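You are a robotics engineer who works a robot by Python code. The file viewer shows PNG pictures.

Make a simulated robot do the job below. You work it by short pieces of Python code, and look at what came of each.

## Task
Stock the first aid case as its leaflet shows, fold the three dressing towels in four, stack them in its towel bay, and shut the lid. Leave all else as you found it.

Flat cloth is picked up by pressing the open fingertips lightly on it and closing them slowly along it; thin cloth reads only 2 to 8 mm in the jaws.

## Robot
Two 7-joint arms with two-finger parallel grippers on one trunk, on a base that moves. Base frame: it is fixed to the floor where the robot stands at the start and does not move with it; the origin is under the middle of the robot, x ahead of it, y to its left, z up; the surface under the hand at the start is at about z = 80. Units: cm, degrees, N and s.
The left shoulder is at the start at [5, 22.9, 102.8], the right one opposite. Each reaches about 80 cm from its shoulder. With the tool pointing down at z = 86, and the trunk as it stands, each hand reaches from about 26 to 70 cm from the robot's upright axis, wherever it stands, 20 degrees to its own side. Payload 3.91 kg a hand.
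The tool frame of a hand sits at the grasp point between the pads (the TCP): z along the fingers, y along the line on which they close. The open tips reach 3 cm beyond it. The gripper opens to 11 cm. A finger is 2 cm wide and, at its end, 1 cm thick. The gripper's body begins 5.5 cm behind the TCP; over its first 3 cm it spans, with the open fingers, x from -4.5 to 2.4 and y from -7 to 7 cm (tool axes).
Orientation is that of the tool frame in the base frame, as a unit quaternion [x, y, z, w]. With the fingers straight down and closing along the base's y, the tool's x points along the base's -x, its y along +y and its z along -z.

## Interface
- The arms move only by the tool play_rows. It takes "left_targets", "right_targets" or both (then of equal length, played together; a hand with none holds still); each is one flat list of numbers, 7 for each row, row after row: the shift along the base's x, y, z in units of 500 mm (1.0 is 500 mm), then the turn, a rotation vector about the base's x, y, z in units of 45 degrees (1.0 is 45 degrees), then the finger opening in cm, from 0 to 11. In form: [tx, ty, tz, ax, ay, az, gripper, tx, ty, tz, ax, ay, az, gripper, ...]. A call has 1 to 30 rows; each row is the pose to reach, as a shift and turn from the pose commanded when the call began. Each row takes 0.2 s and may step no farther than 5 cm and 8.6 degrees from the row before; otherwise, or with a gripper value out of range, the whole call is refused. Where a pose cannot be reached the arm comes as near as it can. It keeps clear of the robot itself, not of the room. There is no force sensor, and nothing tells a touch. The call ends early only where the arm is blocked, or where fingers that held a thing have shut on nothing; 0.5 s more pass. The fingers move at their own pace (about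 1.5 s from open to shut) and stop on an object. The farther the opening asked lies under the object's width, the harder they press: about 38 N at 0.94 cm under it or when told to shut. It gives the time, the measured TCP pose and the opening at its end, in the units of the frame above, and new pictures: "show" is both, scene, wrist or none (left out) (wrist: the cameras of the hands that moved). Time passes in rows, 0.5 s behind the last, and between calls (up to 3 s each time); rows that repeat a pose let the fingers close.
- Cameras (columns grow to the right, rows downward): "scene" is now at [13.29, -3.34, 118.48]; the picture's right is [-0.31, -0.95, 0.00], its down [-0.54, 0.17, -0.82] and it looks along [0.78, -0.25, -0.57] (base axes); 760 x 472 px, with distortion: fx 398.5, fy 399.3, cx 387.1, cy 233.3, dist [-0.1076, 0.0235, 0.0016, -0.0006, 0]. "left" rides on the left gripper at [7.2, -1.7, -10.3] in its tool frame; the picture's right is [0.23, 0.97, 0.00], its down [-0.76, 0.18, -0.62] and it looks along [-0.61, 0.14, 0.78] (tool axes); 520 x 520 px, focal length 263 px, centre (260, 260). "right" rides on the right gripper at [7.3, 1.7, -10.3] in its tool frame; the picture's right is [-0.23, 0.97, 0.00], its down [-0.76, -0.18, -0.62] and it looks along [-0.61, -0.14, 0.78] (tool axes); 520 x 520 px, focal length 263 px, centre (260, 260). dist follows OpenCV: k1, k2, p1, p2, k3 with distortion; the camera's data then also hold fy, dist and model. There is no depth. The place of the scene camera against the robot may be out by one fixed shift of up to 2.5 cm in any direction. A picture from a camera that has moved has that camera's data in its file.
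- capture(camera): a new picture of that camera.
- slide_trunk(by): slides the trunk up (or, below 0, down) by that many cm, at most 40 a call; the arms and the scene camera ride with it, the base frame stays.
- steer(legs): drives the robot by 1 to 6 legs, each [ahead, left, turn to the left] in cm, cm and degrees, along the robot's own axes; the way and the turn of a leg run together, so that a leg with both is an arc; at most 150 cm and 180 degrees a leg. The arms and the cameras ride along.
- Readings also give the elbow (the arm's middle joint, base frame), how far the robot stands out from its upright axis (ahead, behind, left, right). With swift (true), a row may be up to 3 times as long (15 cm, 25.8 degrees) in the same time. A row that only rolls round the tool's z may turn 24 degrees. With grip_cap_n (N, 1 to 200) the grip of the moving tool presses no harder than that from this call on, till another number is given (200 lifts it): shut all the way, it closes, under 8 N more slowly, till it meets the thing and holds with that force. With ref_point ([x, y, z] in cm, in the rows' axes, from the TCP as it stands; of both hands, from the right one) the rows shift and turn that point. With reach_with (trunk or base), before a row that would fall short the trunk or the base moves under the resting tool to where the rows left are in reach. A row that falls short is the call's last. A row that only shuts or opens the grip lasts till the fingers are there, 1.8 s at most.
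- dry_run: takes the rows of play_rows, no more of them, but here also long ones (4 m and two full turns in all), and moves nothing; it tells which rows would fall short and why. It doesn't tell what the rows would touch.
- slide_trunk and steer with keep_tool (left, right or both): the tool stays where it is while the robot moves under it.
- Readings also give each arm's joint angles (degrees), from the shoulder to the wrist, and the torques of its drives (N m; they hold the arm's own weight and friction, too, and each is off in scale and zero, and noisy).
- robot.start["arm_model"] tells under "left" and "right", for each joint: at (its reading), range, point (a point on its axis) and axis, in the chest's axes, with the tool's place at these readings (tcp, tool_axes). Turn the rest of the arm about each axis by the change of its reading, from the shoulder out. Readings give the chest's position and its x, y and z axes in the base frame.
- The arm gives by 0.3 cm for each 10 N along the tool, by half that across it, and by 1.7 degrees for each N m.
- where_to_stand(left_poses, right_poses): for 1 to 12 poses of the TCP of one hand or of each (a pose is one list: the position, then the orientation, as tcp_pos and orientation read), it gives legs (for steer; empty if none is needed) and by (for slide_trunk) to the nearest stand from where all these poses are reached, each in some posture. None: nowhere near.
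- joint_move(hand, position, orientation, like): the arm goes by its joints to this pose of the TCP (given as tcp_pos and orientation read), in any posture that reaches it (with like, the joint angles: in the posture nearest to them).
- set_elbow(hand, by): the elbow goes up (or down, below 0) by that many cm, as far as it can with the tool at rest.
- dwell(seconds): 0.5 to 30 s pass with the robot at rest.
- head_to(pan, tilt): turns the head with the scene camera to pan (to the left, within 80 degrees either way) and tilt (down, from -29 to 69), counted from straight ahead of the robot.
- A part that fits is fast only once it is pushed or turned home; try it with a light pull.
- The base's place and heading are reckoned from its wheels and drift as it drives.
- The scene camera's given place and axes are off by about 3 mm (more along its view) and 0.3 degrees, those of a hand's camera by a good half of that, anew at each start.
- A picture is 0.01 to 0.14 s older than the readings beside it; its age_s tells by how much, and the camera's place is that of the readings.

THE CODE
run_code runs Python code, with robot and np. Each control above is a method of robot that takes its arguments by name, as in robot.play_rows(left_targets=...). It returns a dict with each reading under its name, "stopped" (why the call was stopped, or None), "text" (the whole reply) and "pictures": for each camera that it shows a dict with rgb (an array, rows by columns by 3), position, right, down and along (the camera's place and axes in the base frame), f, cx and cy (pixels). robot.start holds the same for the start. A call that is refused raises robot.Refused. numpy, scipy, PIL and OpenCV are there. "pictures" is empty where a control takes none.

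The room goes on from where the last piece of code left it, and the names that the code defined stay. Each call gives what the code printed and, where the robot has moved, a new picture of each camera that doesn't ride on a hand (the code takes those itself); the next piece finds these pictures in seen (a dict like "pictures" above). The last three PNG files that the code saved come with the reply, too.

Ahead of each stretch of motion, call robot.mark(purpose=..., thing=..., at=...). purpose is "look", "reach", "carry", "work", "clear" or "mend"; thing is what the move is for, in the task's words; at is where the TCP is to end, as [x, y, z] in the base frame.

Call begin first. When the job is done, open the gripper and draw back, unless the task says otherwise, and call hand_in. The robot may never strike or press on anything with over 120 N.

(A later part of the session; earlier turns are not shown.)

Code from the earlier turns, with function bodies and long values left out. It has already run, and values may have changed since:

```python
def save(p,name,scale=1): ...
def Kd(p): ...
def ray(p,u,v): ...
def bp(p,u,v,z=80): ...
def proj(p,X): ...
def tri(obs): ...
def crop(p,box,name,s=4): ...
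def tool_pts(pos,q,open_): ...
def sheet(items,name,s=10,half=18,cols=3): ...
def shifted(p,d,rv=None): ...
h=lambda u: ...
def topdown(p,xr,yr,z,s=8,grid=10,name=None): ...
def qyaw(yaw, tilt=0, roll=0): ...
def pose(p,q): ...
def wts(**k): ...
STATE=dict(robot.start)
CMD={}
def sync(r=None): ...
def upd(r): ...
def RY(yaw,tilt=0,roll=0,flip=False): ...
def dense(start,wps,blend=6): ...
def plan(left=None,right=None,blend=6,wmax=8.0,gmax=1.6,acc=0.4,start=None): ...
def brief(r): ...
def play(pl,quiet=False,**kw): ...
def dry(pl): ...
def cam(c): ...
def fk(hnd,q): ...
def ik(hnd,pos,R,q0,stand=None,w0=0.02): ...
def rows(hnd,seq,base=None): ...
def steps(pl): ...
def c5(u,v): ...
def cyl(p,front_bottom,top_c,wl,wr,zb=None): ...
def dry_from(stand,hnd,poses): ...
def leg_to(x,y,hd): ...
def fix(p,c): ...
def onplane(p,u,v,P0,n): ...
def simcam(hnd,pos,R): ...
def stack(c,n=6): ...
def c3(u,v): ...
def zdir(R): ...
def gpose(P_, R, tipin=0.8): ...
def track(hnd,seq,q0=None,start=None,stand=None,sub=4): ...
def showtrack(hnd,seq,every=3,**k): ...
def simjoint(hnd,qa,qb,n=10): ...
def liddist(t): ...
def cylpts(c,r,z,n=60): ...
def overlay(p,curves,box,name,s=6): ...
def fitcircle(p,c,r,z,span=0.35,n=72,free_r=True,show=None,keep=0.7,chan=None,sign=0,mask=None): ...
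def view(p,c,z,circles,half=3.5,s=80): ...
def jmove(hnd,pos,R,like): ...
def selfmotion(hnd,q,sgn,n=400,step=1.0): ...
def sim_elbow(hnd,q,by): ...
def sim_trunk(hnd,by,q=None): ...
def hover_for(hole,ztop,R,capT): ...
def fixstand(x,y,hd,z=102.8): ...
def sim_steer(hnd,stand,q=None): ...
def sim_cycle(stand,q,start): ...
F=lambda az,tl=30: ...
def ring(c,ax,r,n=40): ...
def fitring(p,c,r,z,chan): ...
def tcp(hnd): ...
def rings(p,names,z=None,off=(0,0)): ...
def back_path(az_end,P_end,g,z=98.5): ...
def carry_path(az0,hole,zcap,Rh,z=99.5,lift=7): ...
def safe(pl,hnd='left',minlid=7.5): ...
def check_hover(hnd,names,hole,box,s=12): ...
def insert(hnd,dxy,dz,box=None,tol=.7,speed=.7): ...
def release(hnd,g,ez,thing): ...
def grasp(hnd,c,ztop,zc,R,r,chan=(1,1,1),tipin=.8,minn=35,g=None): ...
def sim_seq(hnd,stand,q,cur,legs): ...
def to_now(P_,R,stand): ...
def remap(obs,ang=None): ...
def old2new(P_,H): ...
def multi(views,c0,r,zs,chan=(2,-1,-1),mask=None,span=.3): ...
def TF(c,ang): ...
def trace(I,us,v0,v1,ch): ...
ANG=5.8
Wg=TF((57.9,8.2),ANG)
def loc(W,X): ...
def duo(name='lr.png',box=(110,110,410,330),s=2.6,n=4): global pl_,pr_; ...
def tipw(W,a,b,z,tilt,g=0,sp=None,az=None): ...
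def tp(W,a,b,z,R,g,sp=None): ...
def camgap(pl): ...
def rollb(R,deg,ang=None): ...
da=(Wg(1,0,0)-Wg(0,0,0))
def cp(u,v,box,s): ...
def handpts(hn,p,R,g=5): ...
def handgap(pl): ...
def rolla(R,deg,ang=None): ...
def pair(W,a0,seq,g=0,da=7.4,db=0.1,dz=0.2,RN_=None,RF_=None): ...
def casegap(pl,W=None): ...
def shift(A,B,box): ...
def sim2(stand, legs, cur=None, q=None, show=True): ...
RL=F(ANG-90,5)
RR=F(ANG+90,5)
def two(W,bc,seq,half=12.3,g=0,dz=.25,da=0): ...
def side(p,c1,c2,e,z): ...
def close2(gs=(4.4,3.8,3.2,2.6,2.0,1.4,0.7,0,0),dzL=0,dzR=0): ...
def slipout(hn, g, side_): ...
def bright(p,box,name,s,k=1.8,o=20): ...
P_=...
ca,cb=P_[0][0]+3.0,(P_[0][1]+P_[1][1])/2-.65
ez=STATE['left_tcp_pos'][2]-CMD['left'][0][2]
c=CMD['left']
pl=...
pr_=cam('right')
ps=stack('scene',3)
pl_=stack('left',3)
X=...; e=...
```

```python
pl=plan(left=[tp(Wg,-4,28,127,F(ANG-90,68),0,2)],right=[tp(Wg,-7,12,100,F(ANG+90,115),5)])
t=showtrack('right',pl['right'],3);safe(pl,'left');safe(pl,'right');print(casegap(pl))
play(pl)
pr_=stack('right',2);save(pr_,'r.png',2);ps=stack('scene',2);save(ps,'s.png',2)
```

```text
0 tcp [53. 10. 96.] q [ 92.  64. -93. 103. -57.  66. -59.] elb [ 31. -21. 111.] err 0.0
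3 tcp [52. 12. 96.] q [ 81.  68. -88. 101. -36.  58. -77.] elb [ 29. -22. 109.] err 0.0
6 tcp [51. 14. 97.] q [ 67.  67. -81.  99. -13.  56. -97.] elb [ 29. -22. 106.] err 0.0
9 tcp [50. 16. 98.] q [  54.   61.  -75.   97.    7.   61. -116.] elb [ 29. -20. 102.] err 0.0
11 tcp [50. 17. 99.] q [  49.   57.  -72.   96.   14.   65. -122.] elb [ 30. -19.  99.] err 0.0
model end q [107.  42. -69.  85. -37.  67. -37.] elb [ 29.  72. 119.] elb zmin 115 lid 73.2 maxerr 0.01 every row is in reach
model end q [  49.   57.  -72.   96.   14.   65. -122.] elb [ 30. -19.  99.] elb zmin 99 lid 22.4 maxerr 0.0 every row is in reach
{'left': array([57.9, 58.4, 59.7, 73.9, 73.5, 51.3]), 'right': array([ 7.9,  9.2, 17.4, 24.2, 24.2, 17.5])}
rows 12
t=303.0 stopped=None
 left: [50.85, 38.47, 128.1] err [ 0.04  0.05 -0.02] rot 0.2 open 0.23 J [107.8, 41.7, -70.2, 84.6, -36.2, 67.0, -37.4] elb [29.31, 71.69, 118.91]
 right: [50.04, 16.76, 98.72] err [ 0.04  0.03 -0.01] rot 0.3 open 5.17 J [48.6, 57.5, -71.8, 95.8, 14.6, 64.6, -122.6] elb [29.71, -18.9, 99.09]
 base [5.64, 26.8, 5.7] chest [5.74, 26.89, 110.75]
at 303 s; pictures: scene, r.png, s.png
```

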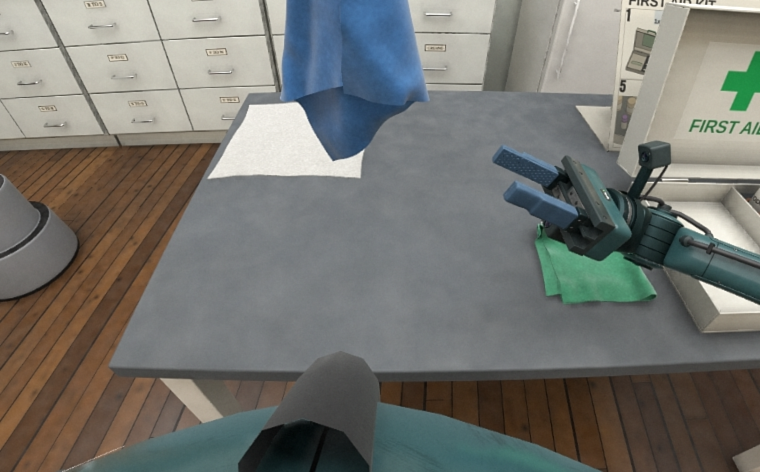

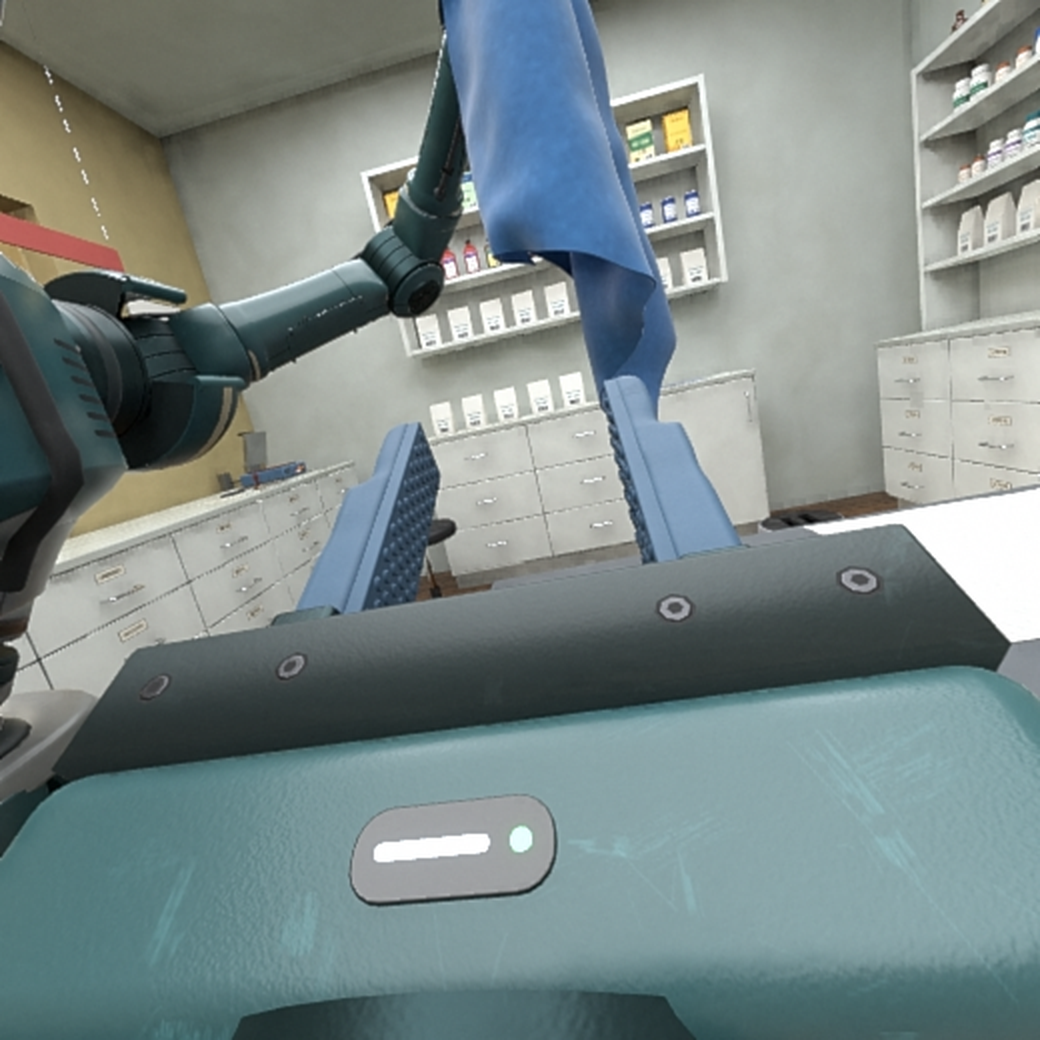

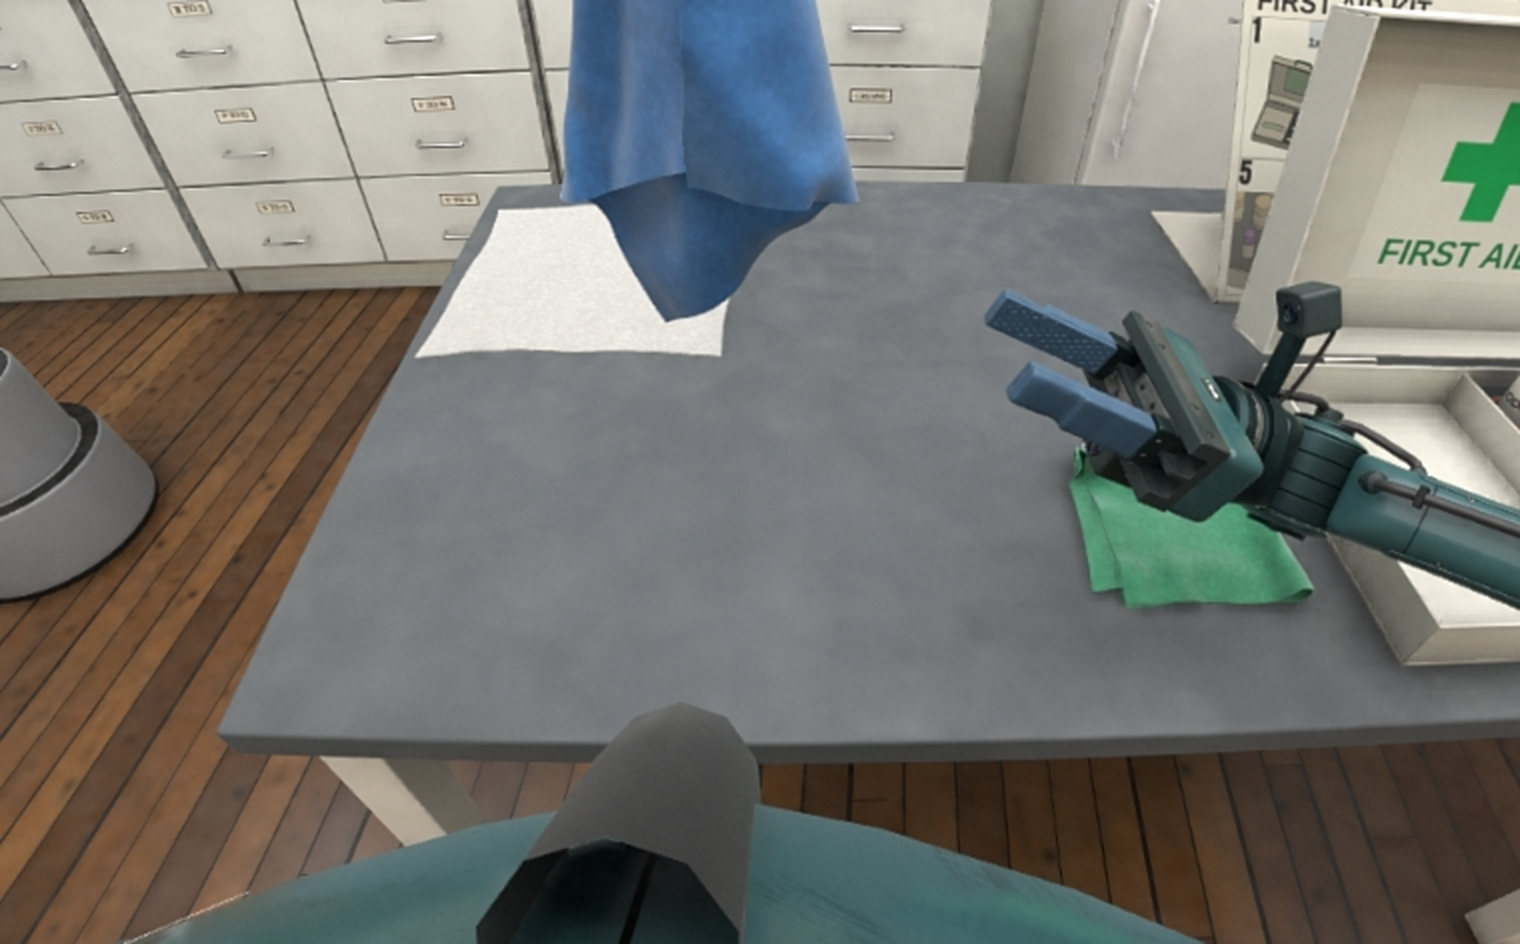

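```python
ps=stack('scene',3);pr_=stack('right',3)
bright(ps,(270,50,450,170),'c.png',7,1.7,15);bright(pr_,(230,85,350,205),'r.png',8,1.6,10)
# stereo from the 8 cm rise (earlier picture coordinates)
p0=dict(ps);p0['position']=np.array(ps['position'])+[0,0,7.93]
for n_,a,b in(('corner',(707,335),(687,187)),('rfold',(853,338),(858,201)),('hem',(808,356),(808,210)),('lfold',(584,332),(561,197)),('bottom',(680,429),(667,322))):
    X,e=tri([(p0,h(a[0]),h(a[1])),(ps,h(b[0]),h(b[1]))]);print(n_,loc(Wg,X),e,'in right cam',((proj(pr_,X)[0]-[230,85]+.5)*8).round())
```

```text
corner [ -6.54  26.38 107.89] [0.21, 0.21] in right cam [242. 355.]
rfold [ -4.12  18.72 106.02] [0.14, 0.14] in right cam [454. 306.]
hem [ -7.14  21.23 107.08] [0.11, 0.11] in right cam [157. 333.]
lfold [ -3.43  33.17 105.95] [0.07, 0.07] in right cam [495. 537.]
bottom [-2.92 28.67 98.28] [0.03, 0.03] in right cam [ 629. 1022.]
at 303 s; pictures: c.png, r.png
```

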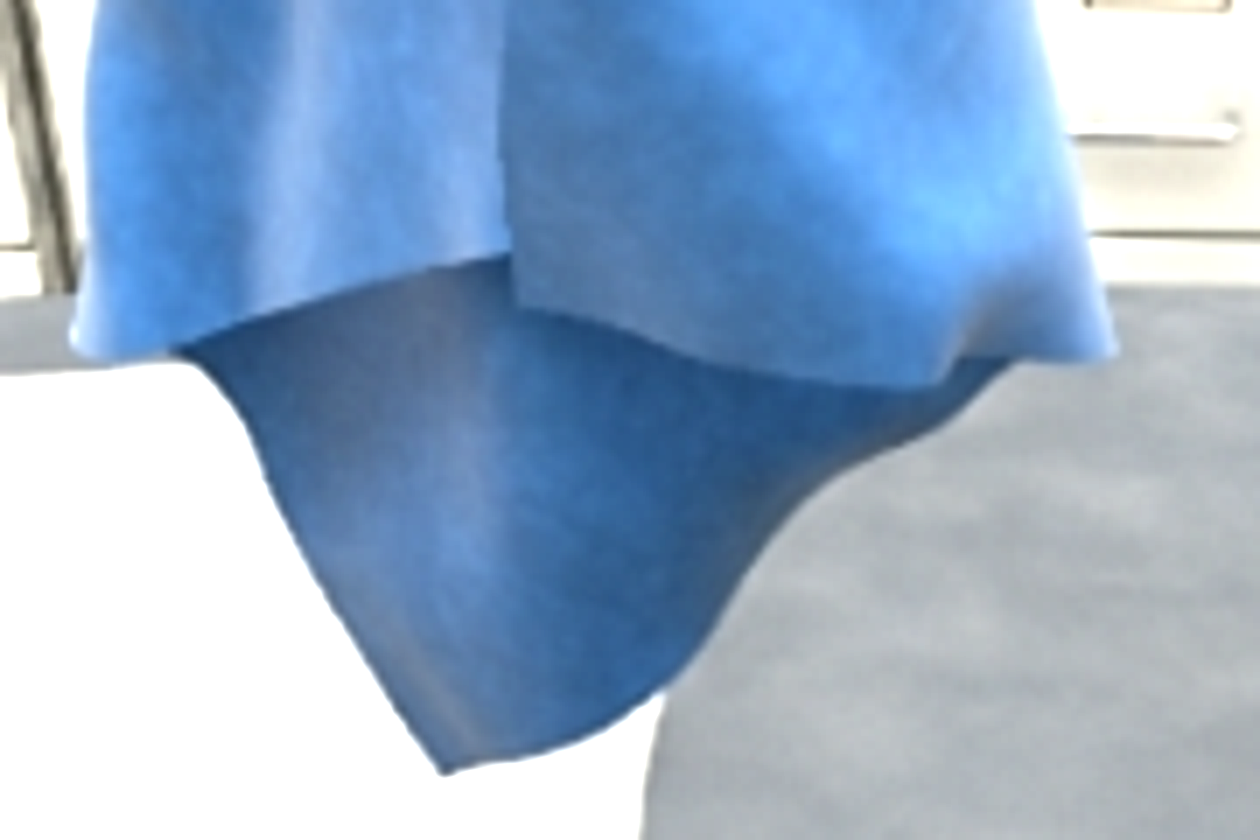

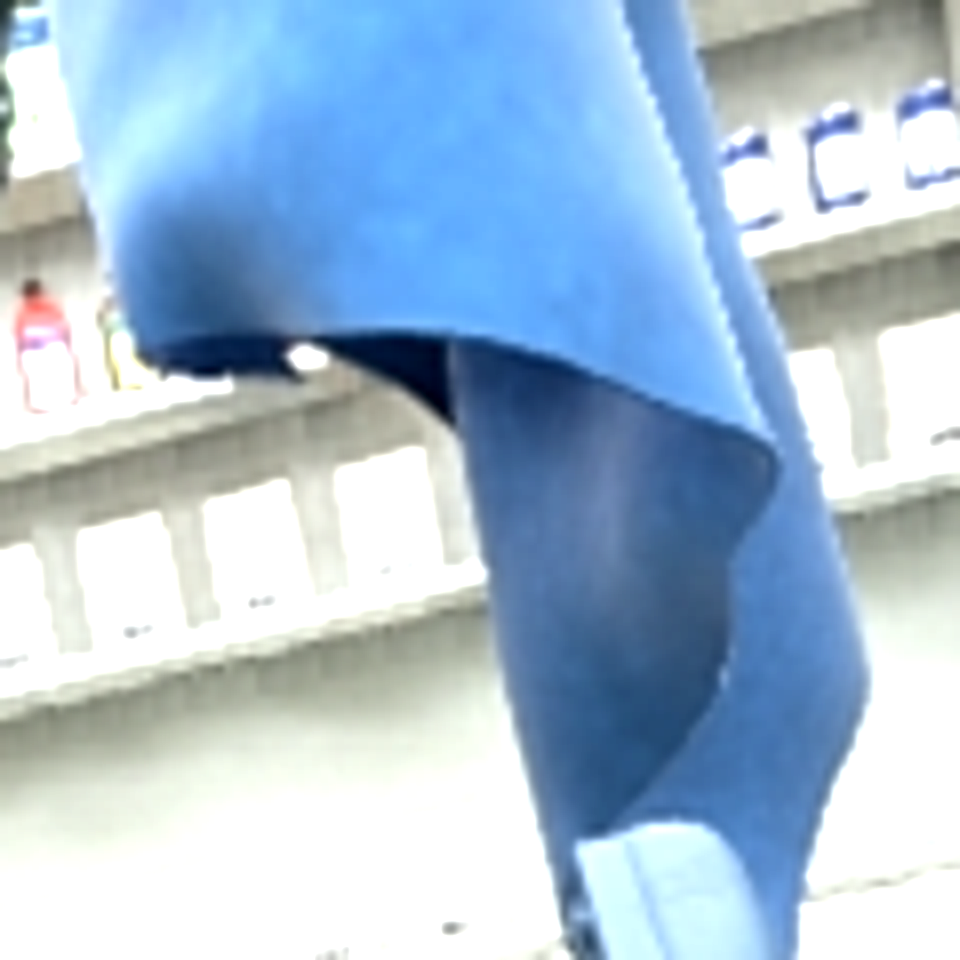

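```python
db_=Wg(0,1,0)-Wg(0,0,0)
for n_,u,v,b in(('corner',303,380,27),('mid',200,375,25),('bulge',140,352,23),('hem',200,335,21.5),('rfold',450,335,19.3),('back',780,465,19.6),('inner',450,400,24),('lflap',330,342,26.5)):
    print(n_,loc(Wg,onplane(pr_,*cp(u,v,(230,85),8),Wg(0,b,0),db_)))
Rg=F(ANG+90,135)
pl=plan(right=[tp(Wg,-6.6,20.5,102.5,Rg,4,3),tp(Wg,-6.6,23.8,105.2,Rg,4,1.6),tp(Wg,-6.6,25.3,108.2,Rg,4,1.0)],blend=1.5)
t=showtrack('right',pl['right'],3);print(dry(pl),casegap(pl))
```

```text
corner [ -5.83  27.   107.55]
mid [ -7.02  25.   107.45]
bulge [ -7.51  23.   107.38]
hem [ -6.7   21.5  107.02]
rfold [ -4.17  19.3  105.91]
back [ -1.2   19.6  104.07]
inner [ -4.1   24.   106.27]
lflap [ -5.38  26.5  107.8 ]
0 tcp [50. 18. 99.] q [  48.   55.  -71.   96.   16.   64. -124.] elb [ 30. -18.  98.] err 0.0
3 tcp [ 49.  26. 101.] q [  43.   37.  -68.   92.   23.   64. -134.] elb [ 33. -11.  92.] err 0.0
6 tcp [ 49.  29. 103.] q [  45.   34.  -67.   95.   24.   57. -135.] elb [34. -9. 92.] err 0.0
9 tcp [ 49.  30. 106.] q [  47.   33.  -66.   97.   25.   53. -135.] elb [35. -9. 93.] err 0.01
10 tcp [ 49.  31. 106.] q [  47.   33.  -66.   97.   25.   53. -135.] elb [35. -8. 93.] err 0.0
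every row is in reach {'right': array([10.4, 10.7, 18.1, 27.6, 28.3, 18.7])}
at 303 s; pictures: scene
```

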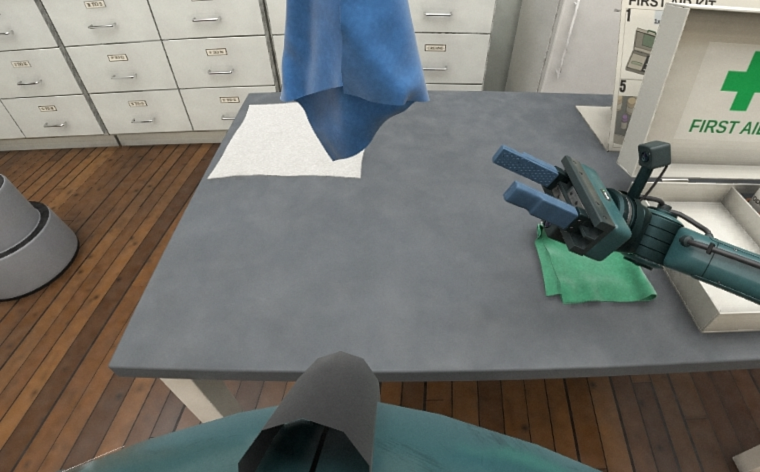

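```python
robot.mark(purpose="mend", thing="blue dressing towel, second corner", at=list(gpose(Wg(-7.2,25.3,108.2),Rg,0)))
pl=plan(right=[tp(Wg,-7.2,19.5,102.6,F(ANG+90,126),3.4,3),tp(Wg,-7.2,23.4,105.2,Rg,3,1.6)],blend=1.5)
safe(pl,'right');print(min(handpts('right',*a)[:,2].min() for a in pl['right']))
play(pl)
pr_=stack('right',2);bright(pr_,(180,110,340,280),'r.png',6,1.5,10);ps=stack('scene',2);bright(ps,(270,50,480,180),'c.png',6,1.6,15)
```

```text
model end q [  44.   35.  -67.   96.   23.   57. -135.] elb [ 33. -10.  92.] elb zmin 92 lid 24.3 maxerr 0.01 every row is in reach
84.63012004162444
rows 7
t=305.0 stopped=None
 left: [50.86, 38.48, 128.07] err [ 0.05  0.06 -0.05] rot 0.2 open 0.23 J [107.7, 41.8, -70.2, 84.7, -36.2, 66.9, -37.5] elb [29.31, 71.69, 118.8]
 right: [48.58, 28.65, 103.04] err [-0.01  0.01 -0.04] rot 0.2 open 3.17 J [44.5, 35.4, -67.8, 95.8, 24.6, 57.9, -136.7] elb [33.59, -9.8, 92.51]
 base [5.64, 26.8, 5.7] chest [5.74, 26.9, 110.78]
at 305 s; pictures: scene, r.png, c.png
```

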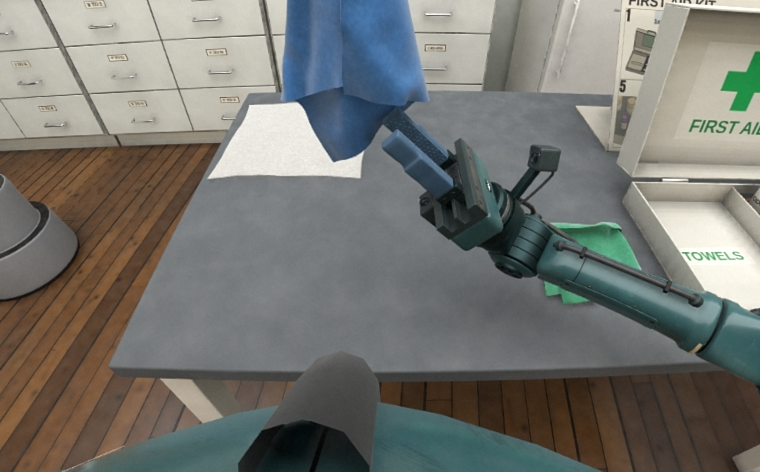

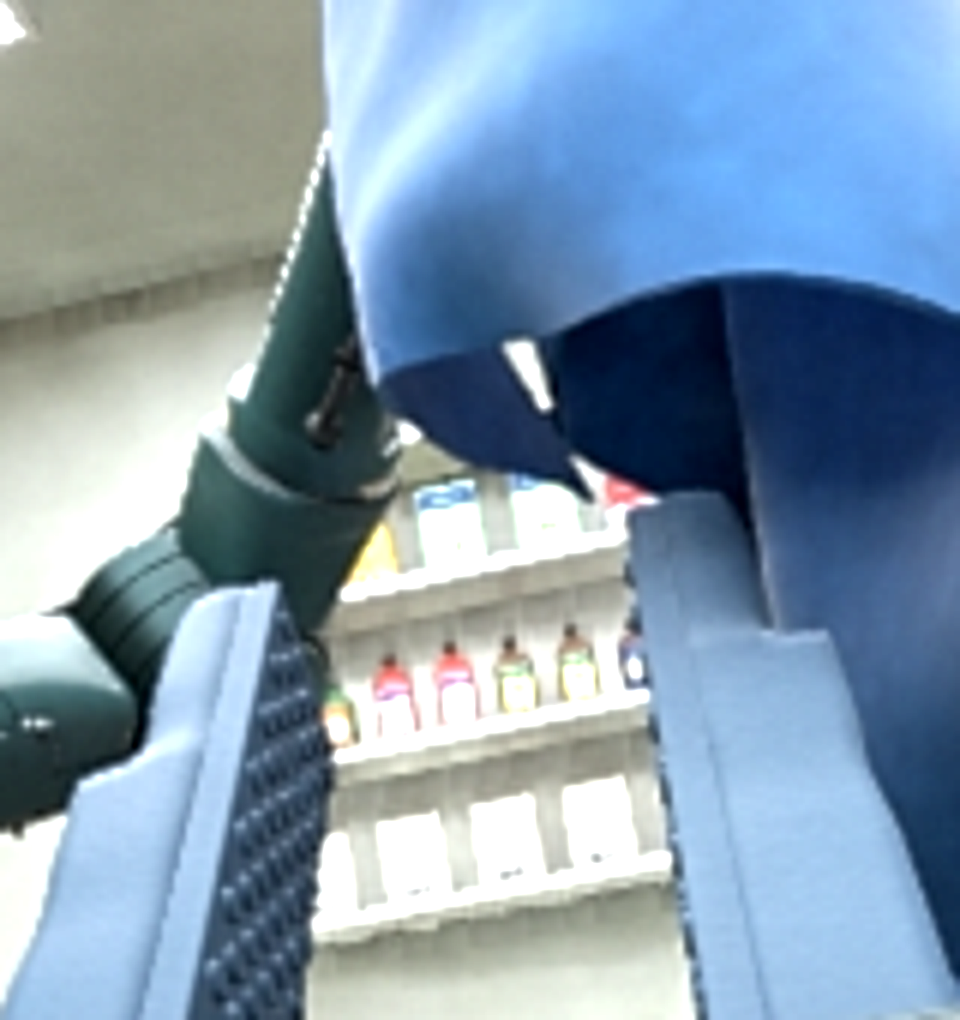

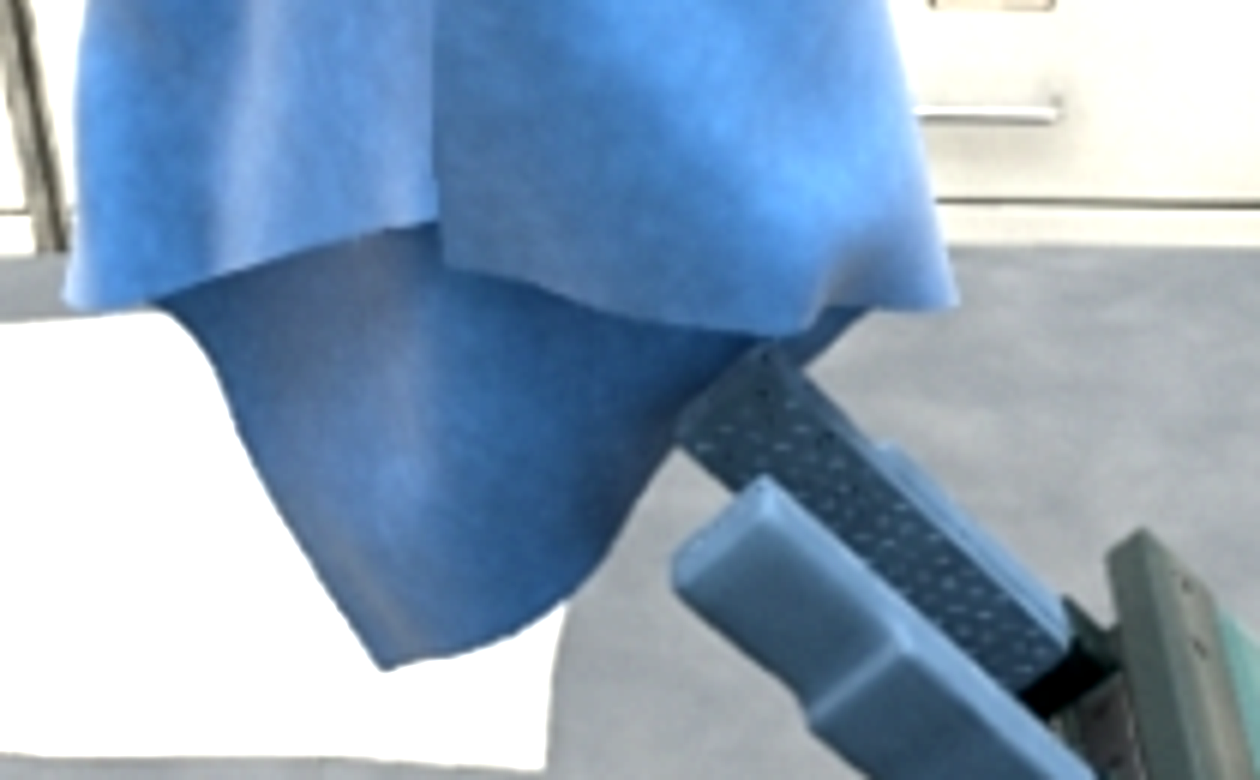

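```python
pl=plan(right=[tp(Wg,-7.3,25.3,106.6,Rg,3,1.3),tp(Wg,-7.3,25.9,108.3,Rg,3,1.0)],blend=1)
e=pl['right'][-1];P2=e[0]+.4*da
pl['right']+=[(e[0],e[1],2.0),(P2,e[1],1.0),(P2,e[1],0),(P2,e[1],0)]
play(pl)
pr_=cam('right');bright(pr_,(180,110,340,280),'r.png',6,1.5,10);ps=cam('scene');bright(ps,(270,50,480,180),'c.png',6,1.6,15)
```

```text
rows 9
t=312.7 stopped=None
 left: [50.85, 38.46, 128.08] err [ 0.04  0.04 -0.04] rot 0.2 open 0.23 J [107.7, 41.8, -70.2, 84.7, -36.2, 66.9, -37.5] elb [29.31, 71.69, 118.91]
 right: [48.59, 31.22, 106.2] err [-0.04  0.06  0.02] rot 0.3 open 0.21 J [46.8, 32.2, -66.1, 97.7, 25.0, 51.6, -136.2] elb [34.91, -8.2, 92.7]
 base [5.64, 26.8, 5.7] chest [5.74, 26.89, 110.78]
at 313 s; pictures: scene, r.png, c.png
```

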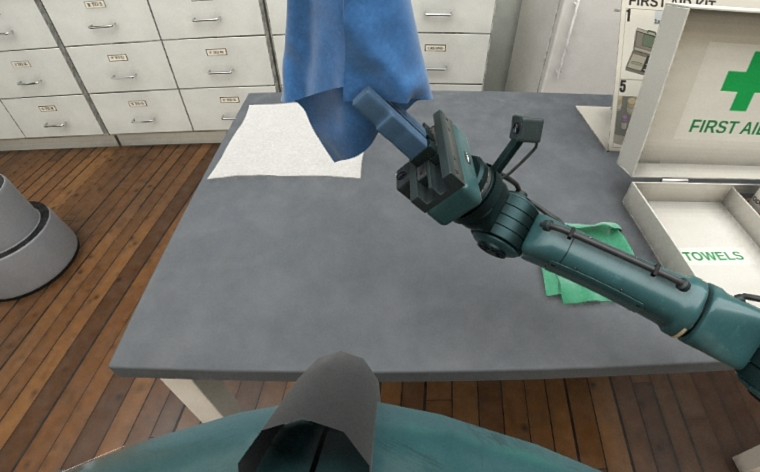

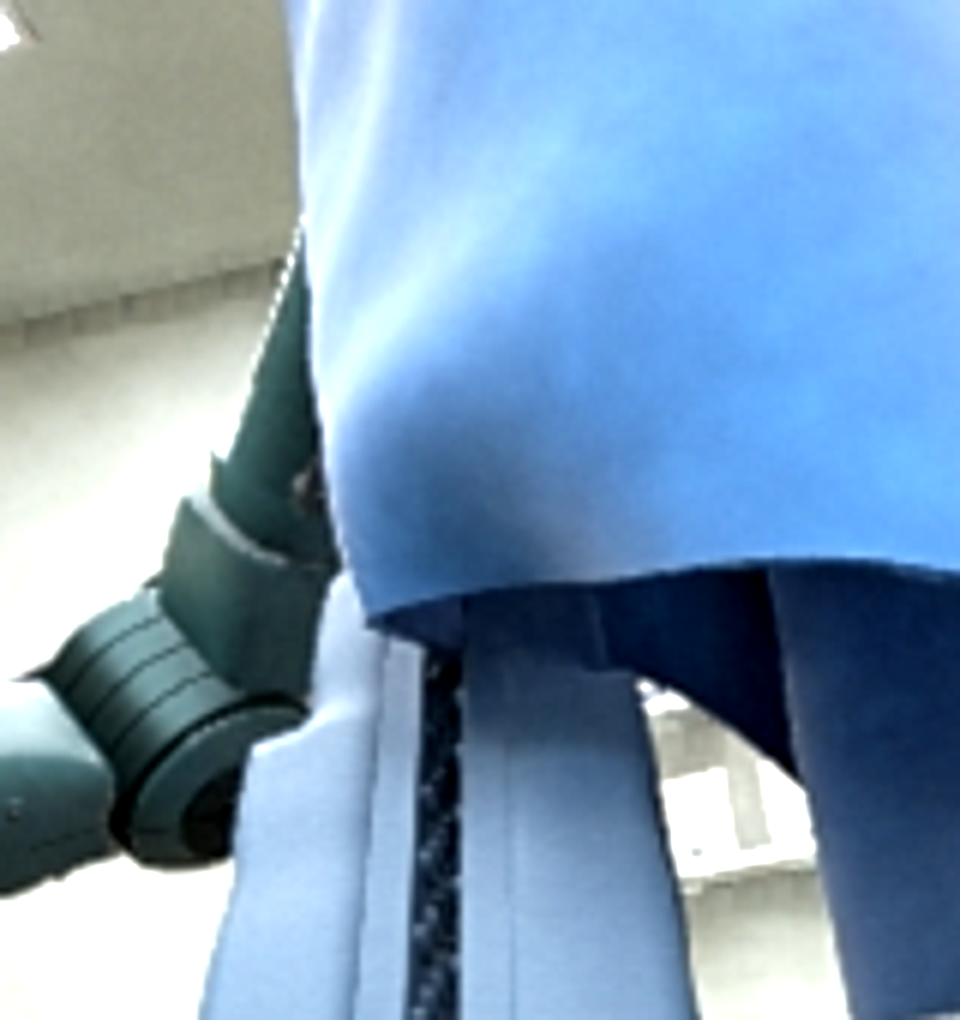

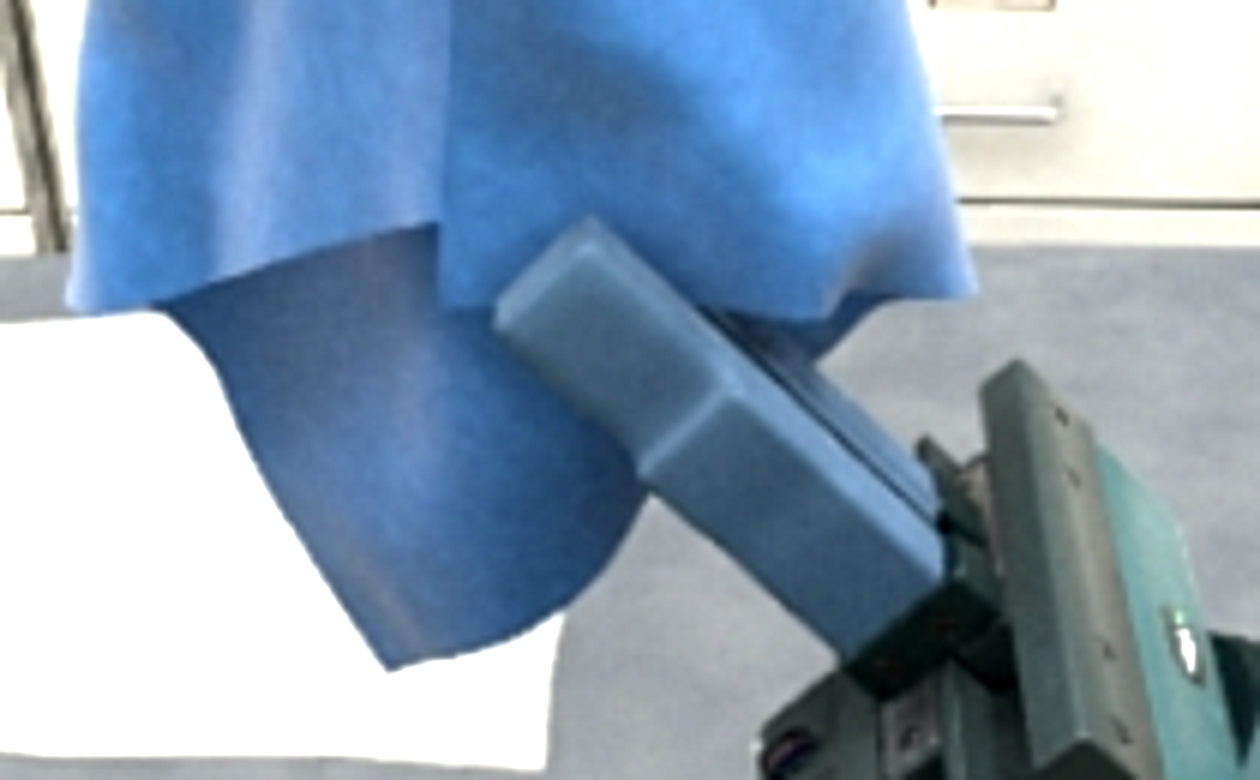

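```python
RLh=rollb(F(ANG-90,30),-15);RRh=rollb(F(ANG+90,70),-15)
pl=plan(left=[tp(Wg,0,31,120,F(ANG-90,52),0,3),tp(Wg,8,33,111,RLh,0,3)],right=[tp(Wg,-5.5,15,110,F(ANG+90,108),0,3),tp(Wg,8,11,111,RRh,0,3)],blend=5)
dd=[np.linalg.norm((a[0]+3*zdir(a[1]))-(b[0]+3*zdir(b[1]))) for a,b in zip(pl['left'],pl['right'])];print(np.round(dd,1),handgap(pl).min(),casegap(pl))
safe(pl,'left');safe(pl,'right');assert handgap(pl).min()>3 and casegap(pl)['right'].min()>2
robot.mark(purpose="mend", thing="blue dressing towel, spread by two corners", at=list(pl['left'][-1][0]))
play(pl)
pl_=cam('left');pr_=cam('right');save(pl_,'l.png',2);save(pr_,'r.png',2)
```

```text
[18.4 17.5 17.4 18.  18.7 19.1 19.4 19.8 20.6 21.4 22. ] 16.1 {'left': array([57.2, 60.6, 57.4, 74.3, 74.5, 51.3]), 'right': array([18.4, 19.7, 23.3, 32.8, 32.2, 11.9])}
model end q [110.  33. -88.  72. -64.  77. -51.] elb [ 32.  68. 120.] elb zmin 119 lid 67.8 maxerr 0.02 every row is in reach
model end q [ 98.  45. -90.  68. -22.  66. -88.] elb [ 38. -14. 114.] elb zmin 94 lid 17.0 maxerr 0.01 every row is in reach
rows 11
t=315.4 stopped=None
 left: [61.77, 43.3, 113.56] err [0.07 0.04 0.05] rot 0.2 open 0.23 J [110.0, 32.1, -87.9, 72.0, -64.4, 76.6, -51.6] elb [32.3, 67.5, 120.19]
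 right: [64.72, 17.17, 111.99] err [-0.05  0.05 -0.  ] rot 0.1 open 0.21 J [98.0, 45.4, -89.4, 68.6, -22.1, 66.0, -87.7] elb [38.0, -13.59, 113.99]
 base [5.63, 26.8, 5.7] chest [5.74, 26.88, 110.79]
at 315 s; pictures: scene, l.png, r.png
```

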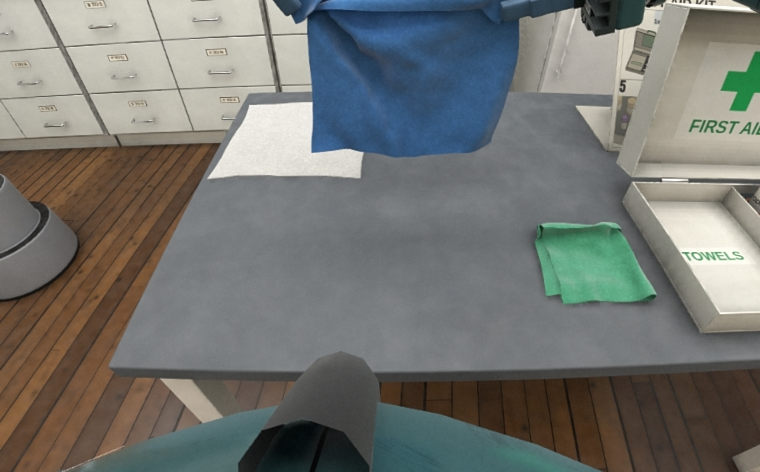

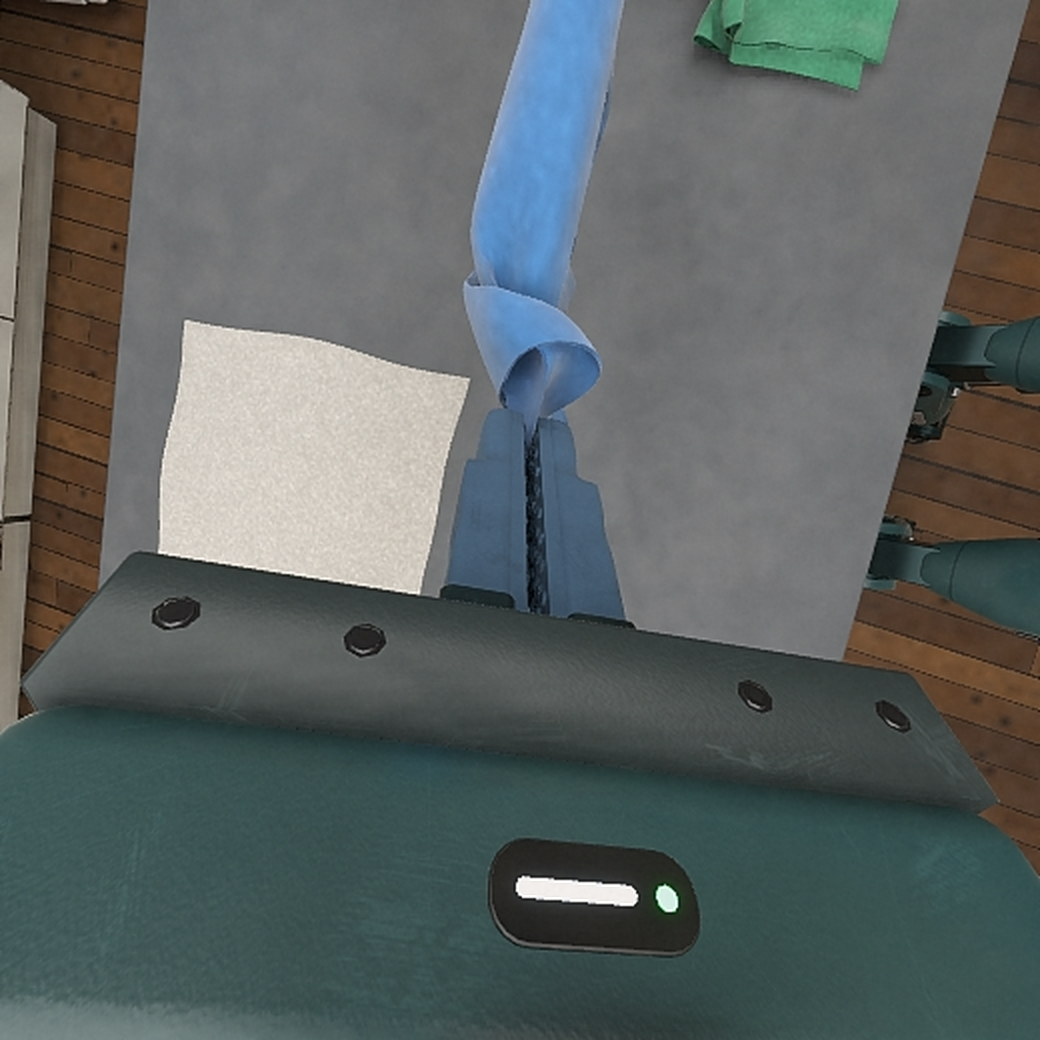

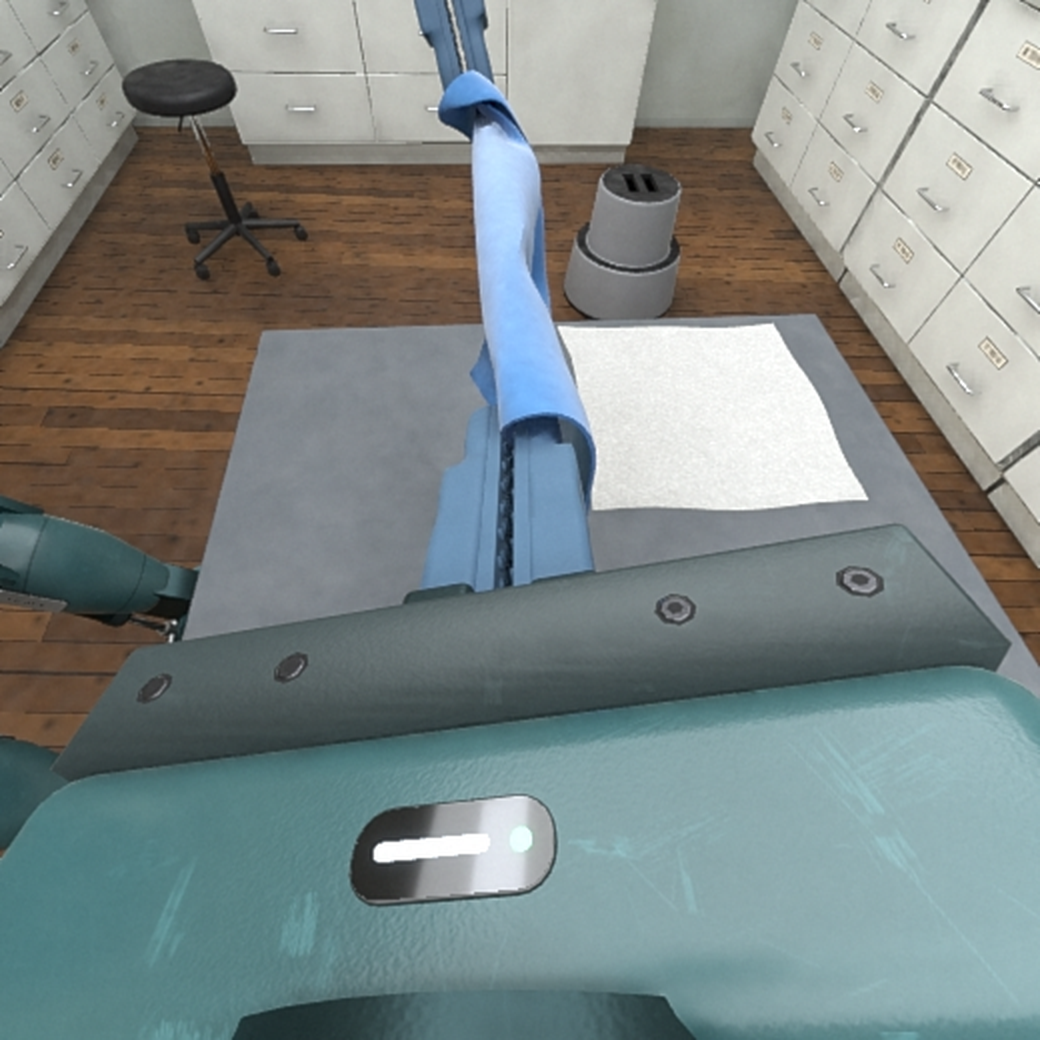

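```python
ps=cam('scene');print([loc(Wg,onplane(ps,u,v,Wg(9,0,0),da)) for u,v in((312,153),(400,157),(490,145))])
FL_=lambda t,r:rollb(F(ANG-90,t),r);FR_=lambda t,r:rollb(F(ANG+90,t),r)
pl=plan(left=[tp(Wg,12.5,33,102,FL_(30,-15),0,3),tp(Wg,2,33,91.5,FL_(30,5),0,2.8),tp(Wg,-11.5,33,82.8,FL_(30,30),0,2.6)],right=[tp(Wg,12.5,10.7,102,FR_(62,-12),0,3),tp(Wg,2,10.7,92,FR_(52,12),0,2.8),tp(Wg,-11.5,10.7,83.6,FR_(40,38),0,2.6)],blend=3)
print(handgap(pl).min(),casegap(pl),[handpts(hn,*pl[hn][-1])[:,2].min().round(1) for hn in pl])
safe(pl,'left');safe(pl,'right');assert handgap(pl).min()>3 and casegap(pl)['right'].min()>2
robot.mark(purpose="mend", thing="blue dressing towel, lay flat", at=list(pl['left'][-1][0]))
play(pl)
pl_=cam('left');pr_=cam('right');save(pl_,'l.png',2);save(pr_,'r.png',2)
```

```text
[array([ 9.  , 33.62, 91.42]), array([ 9.  , 20.97, 90.71]), array([ 9.  ,  8.26, 92.87])]
20.7 {'left': array([50.5, 50.5, 51.9, 69.2, 70.4, 50.4]), 'right': array([15.4, 18.6, 18.7, 31.3, 31.2,  7.9])} [np.float64(81.9), np.float64(82.5)]
model end q [ 82.  42. -99.  94. -54.  71. -41.] elb [ 30.  72. 107.] elb zmin 107 lid 64.8 maxerr 0.02 every row is in reach
model end q [  90.   46. -116.   89.  -32.   70.  -57.] elb [ 38. -14. 110.] elb zmin 110 lid 13.5 maxerr 0.02 every row is in reach
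rows 16
t=322.1 stopped=None
 left: [44.28, 41.53, 85.08] err [0.02 0.04 0.03] rot 0.3 open 0.23 J [81.6, 41.9, -99.2, 93.6, -54.2, 71.3, -41.3] elb [30.29, 71.79, 106.91]
 right: [46.99, 15.93, 85.45] err [0.01 0.02 0.04] rot 0.1 open 0.21 J [90.6, 46.3, -116.8, 89.1, -31.4, 69.8, -57.8] elb [37.83, -14.09, 110.1]
 base [5.64, 26.8, 5.7] chest [5.73, 26.89, 110.8]
at 322 s; pictures: scene, l.png, r.png
```

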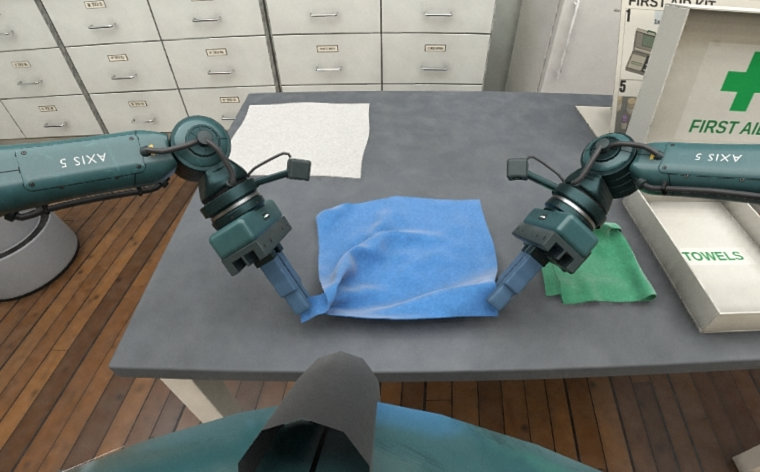

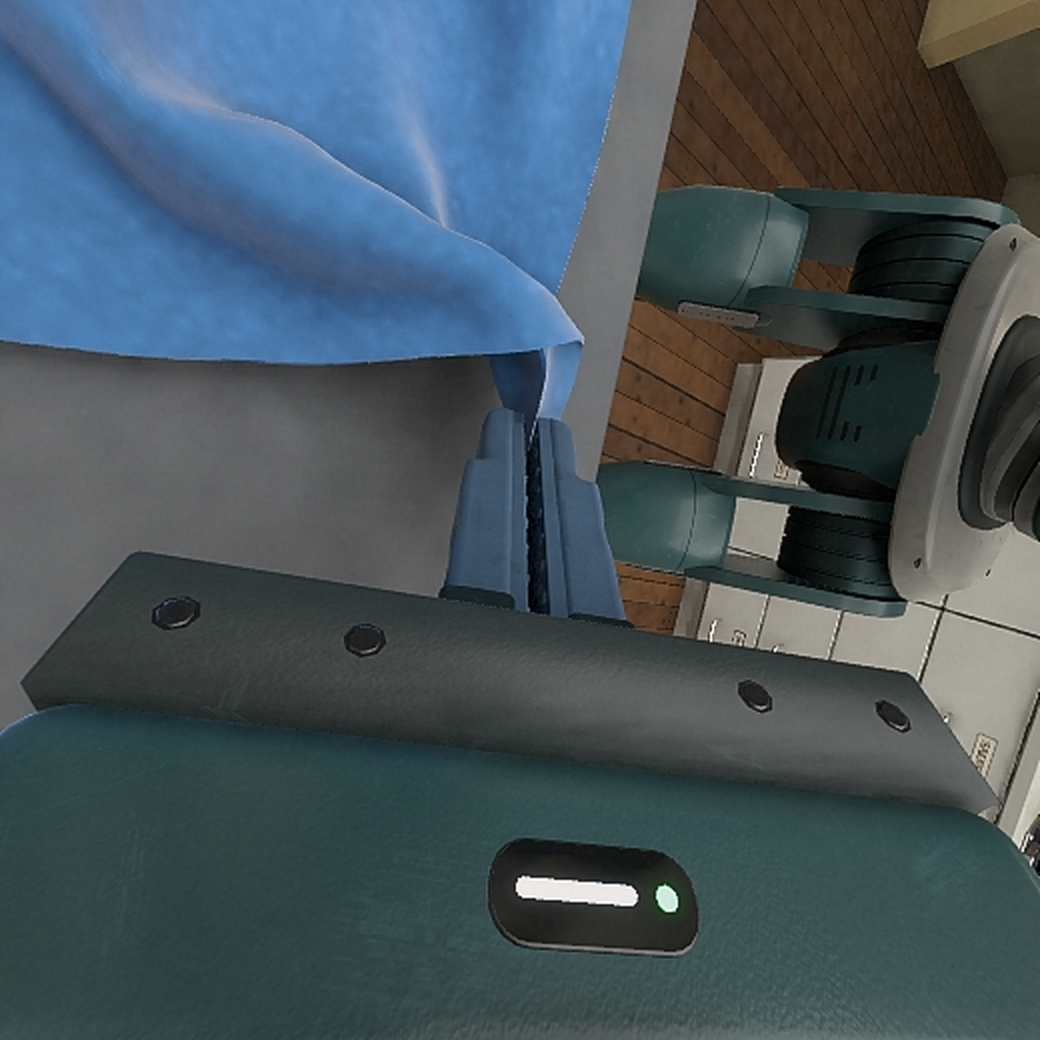

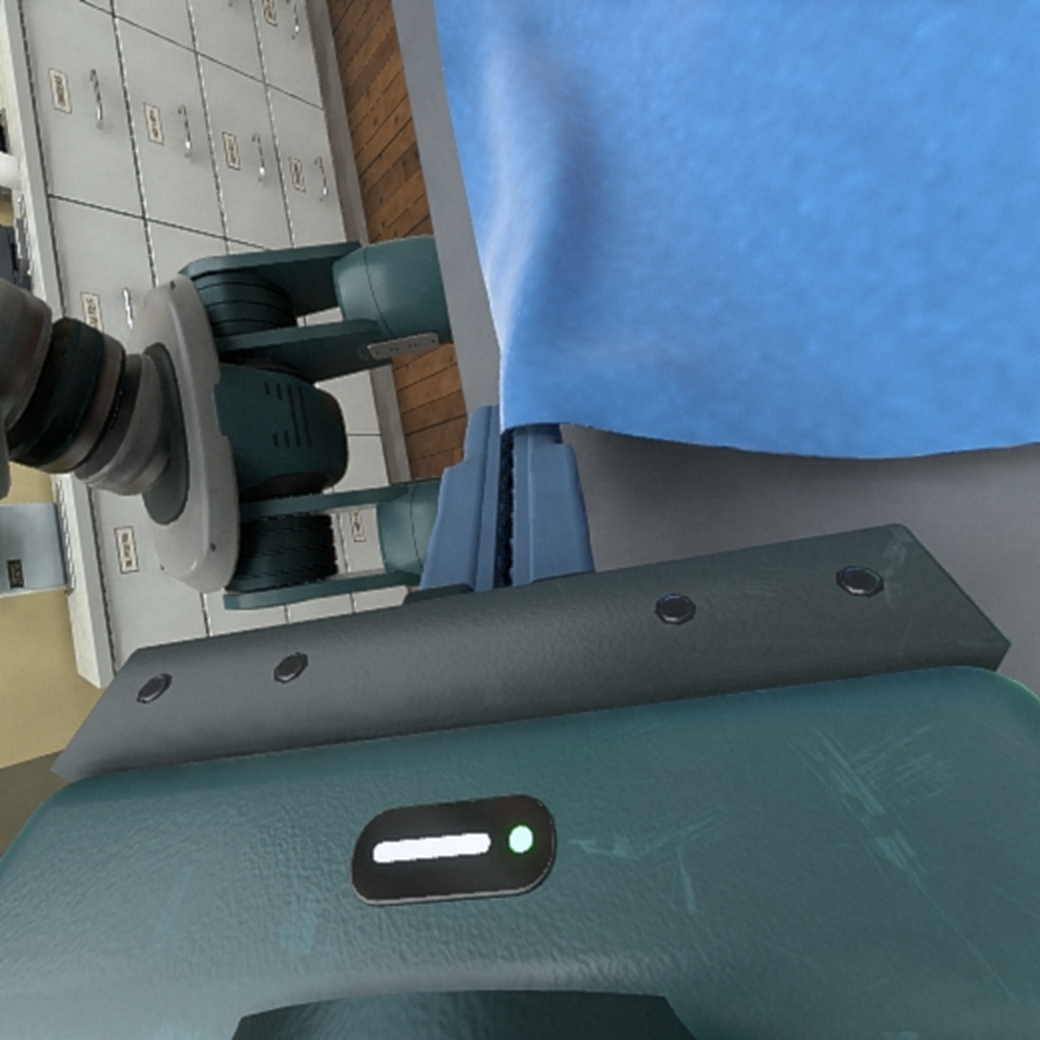

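```python
cl,cr=CMD['left'],CMD['right']
st={'left':[cl[0],cl[1],1.8],'right':[cr[0],cr[1],1.8]}
p2=plan(left=[tp(Wg,-11,36,85.5,FL_(26,24),3.2,2.4),tp(Wg,-2,35,88,RL,5)],right=[tp(Wg,-11,7,86.5,FR_(34,30),3.2,2.4),tp(Wg,-2,7.5,88.3,RR,5)],start=st,blend=2.5)
pl={hn:[tuple(st[hn])]+p2[hn] for hn in st}
print(handgap(pl).min(),casegap(pl));safe(pl,'left');safe(pl,'right');assert handgap(pl).min()>3 and casegap(pl)['right'].min()>2
play(pl)
pl_=cam('left');pr_=cam('right');save(pl_,'l.png',2);save(pr_,'r.png',2);ps=stack('scene',2);bright(ps,(270,180,540,350),'c.png',5,1.4,10)
```

```text
9.7 {'left': array([48.4, 49.5, 49.4, 66.1, 66.6, 46.7]), 'right': array([15.4, 18.4, 18.7, 31.3, 31.4, 16.8])}
model end q [ 100.   33. -105.   95.  -80.   76.  -30.] elb [ 34.  68. 115.] elb zmin 107 lid 59.5 maxerr 0.01 every row is in reach
model end q [ 115.   35. -125.   97.  -68.   64.  -39.] elb [ 39.  -9. 121.] elb zmin 110 lid 22.4 maxerr 0.02 every row is in reach
rows 10
t=324.9 stopped=None
 left: [52.33, 43.09, 90.99] err [-0.02  0.01  0.  ] rot 0.2 open 4.83 J [99.7, 32.4, -104.8, 94.9, -80.0, 75.5, -29.7] elb [33.6, 67.8, 115.0]
 right: [55.16, 15.27, 91.34] err [-0.02  0.07  0.05] rot 0.1 open 4.99 J [114.4, 35.4, -125.0, 97.5, -68.3, 64.5, -38.8] elb [38.99, -9.39, 120.72]
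 base [5.64, 26.8, 5.7] chest [5.71, 26.89, 110.89]
at 325 s; pictures: scene, l.png, r.png, c.png
```

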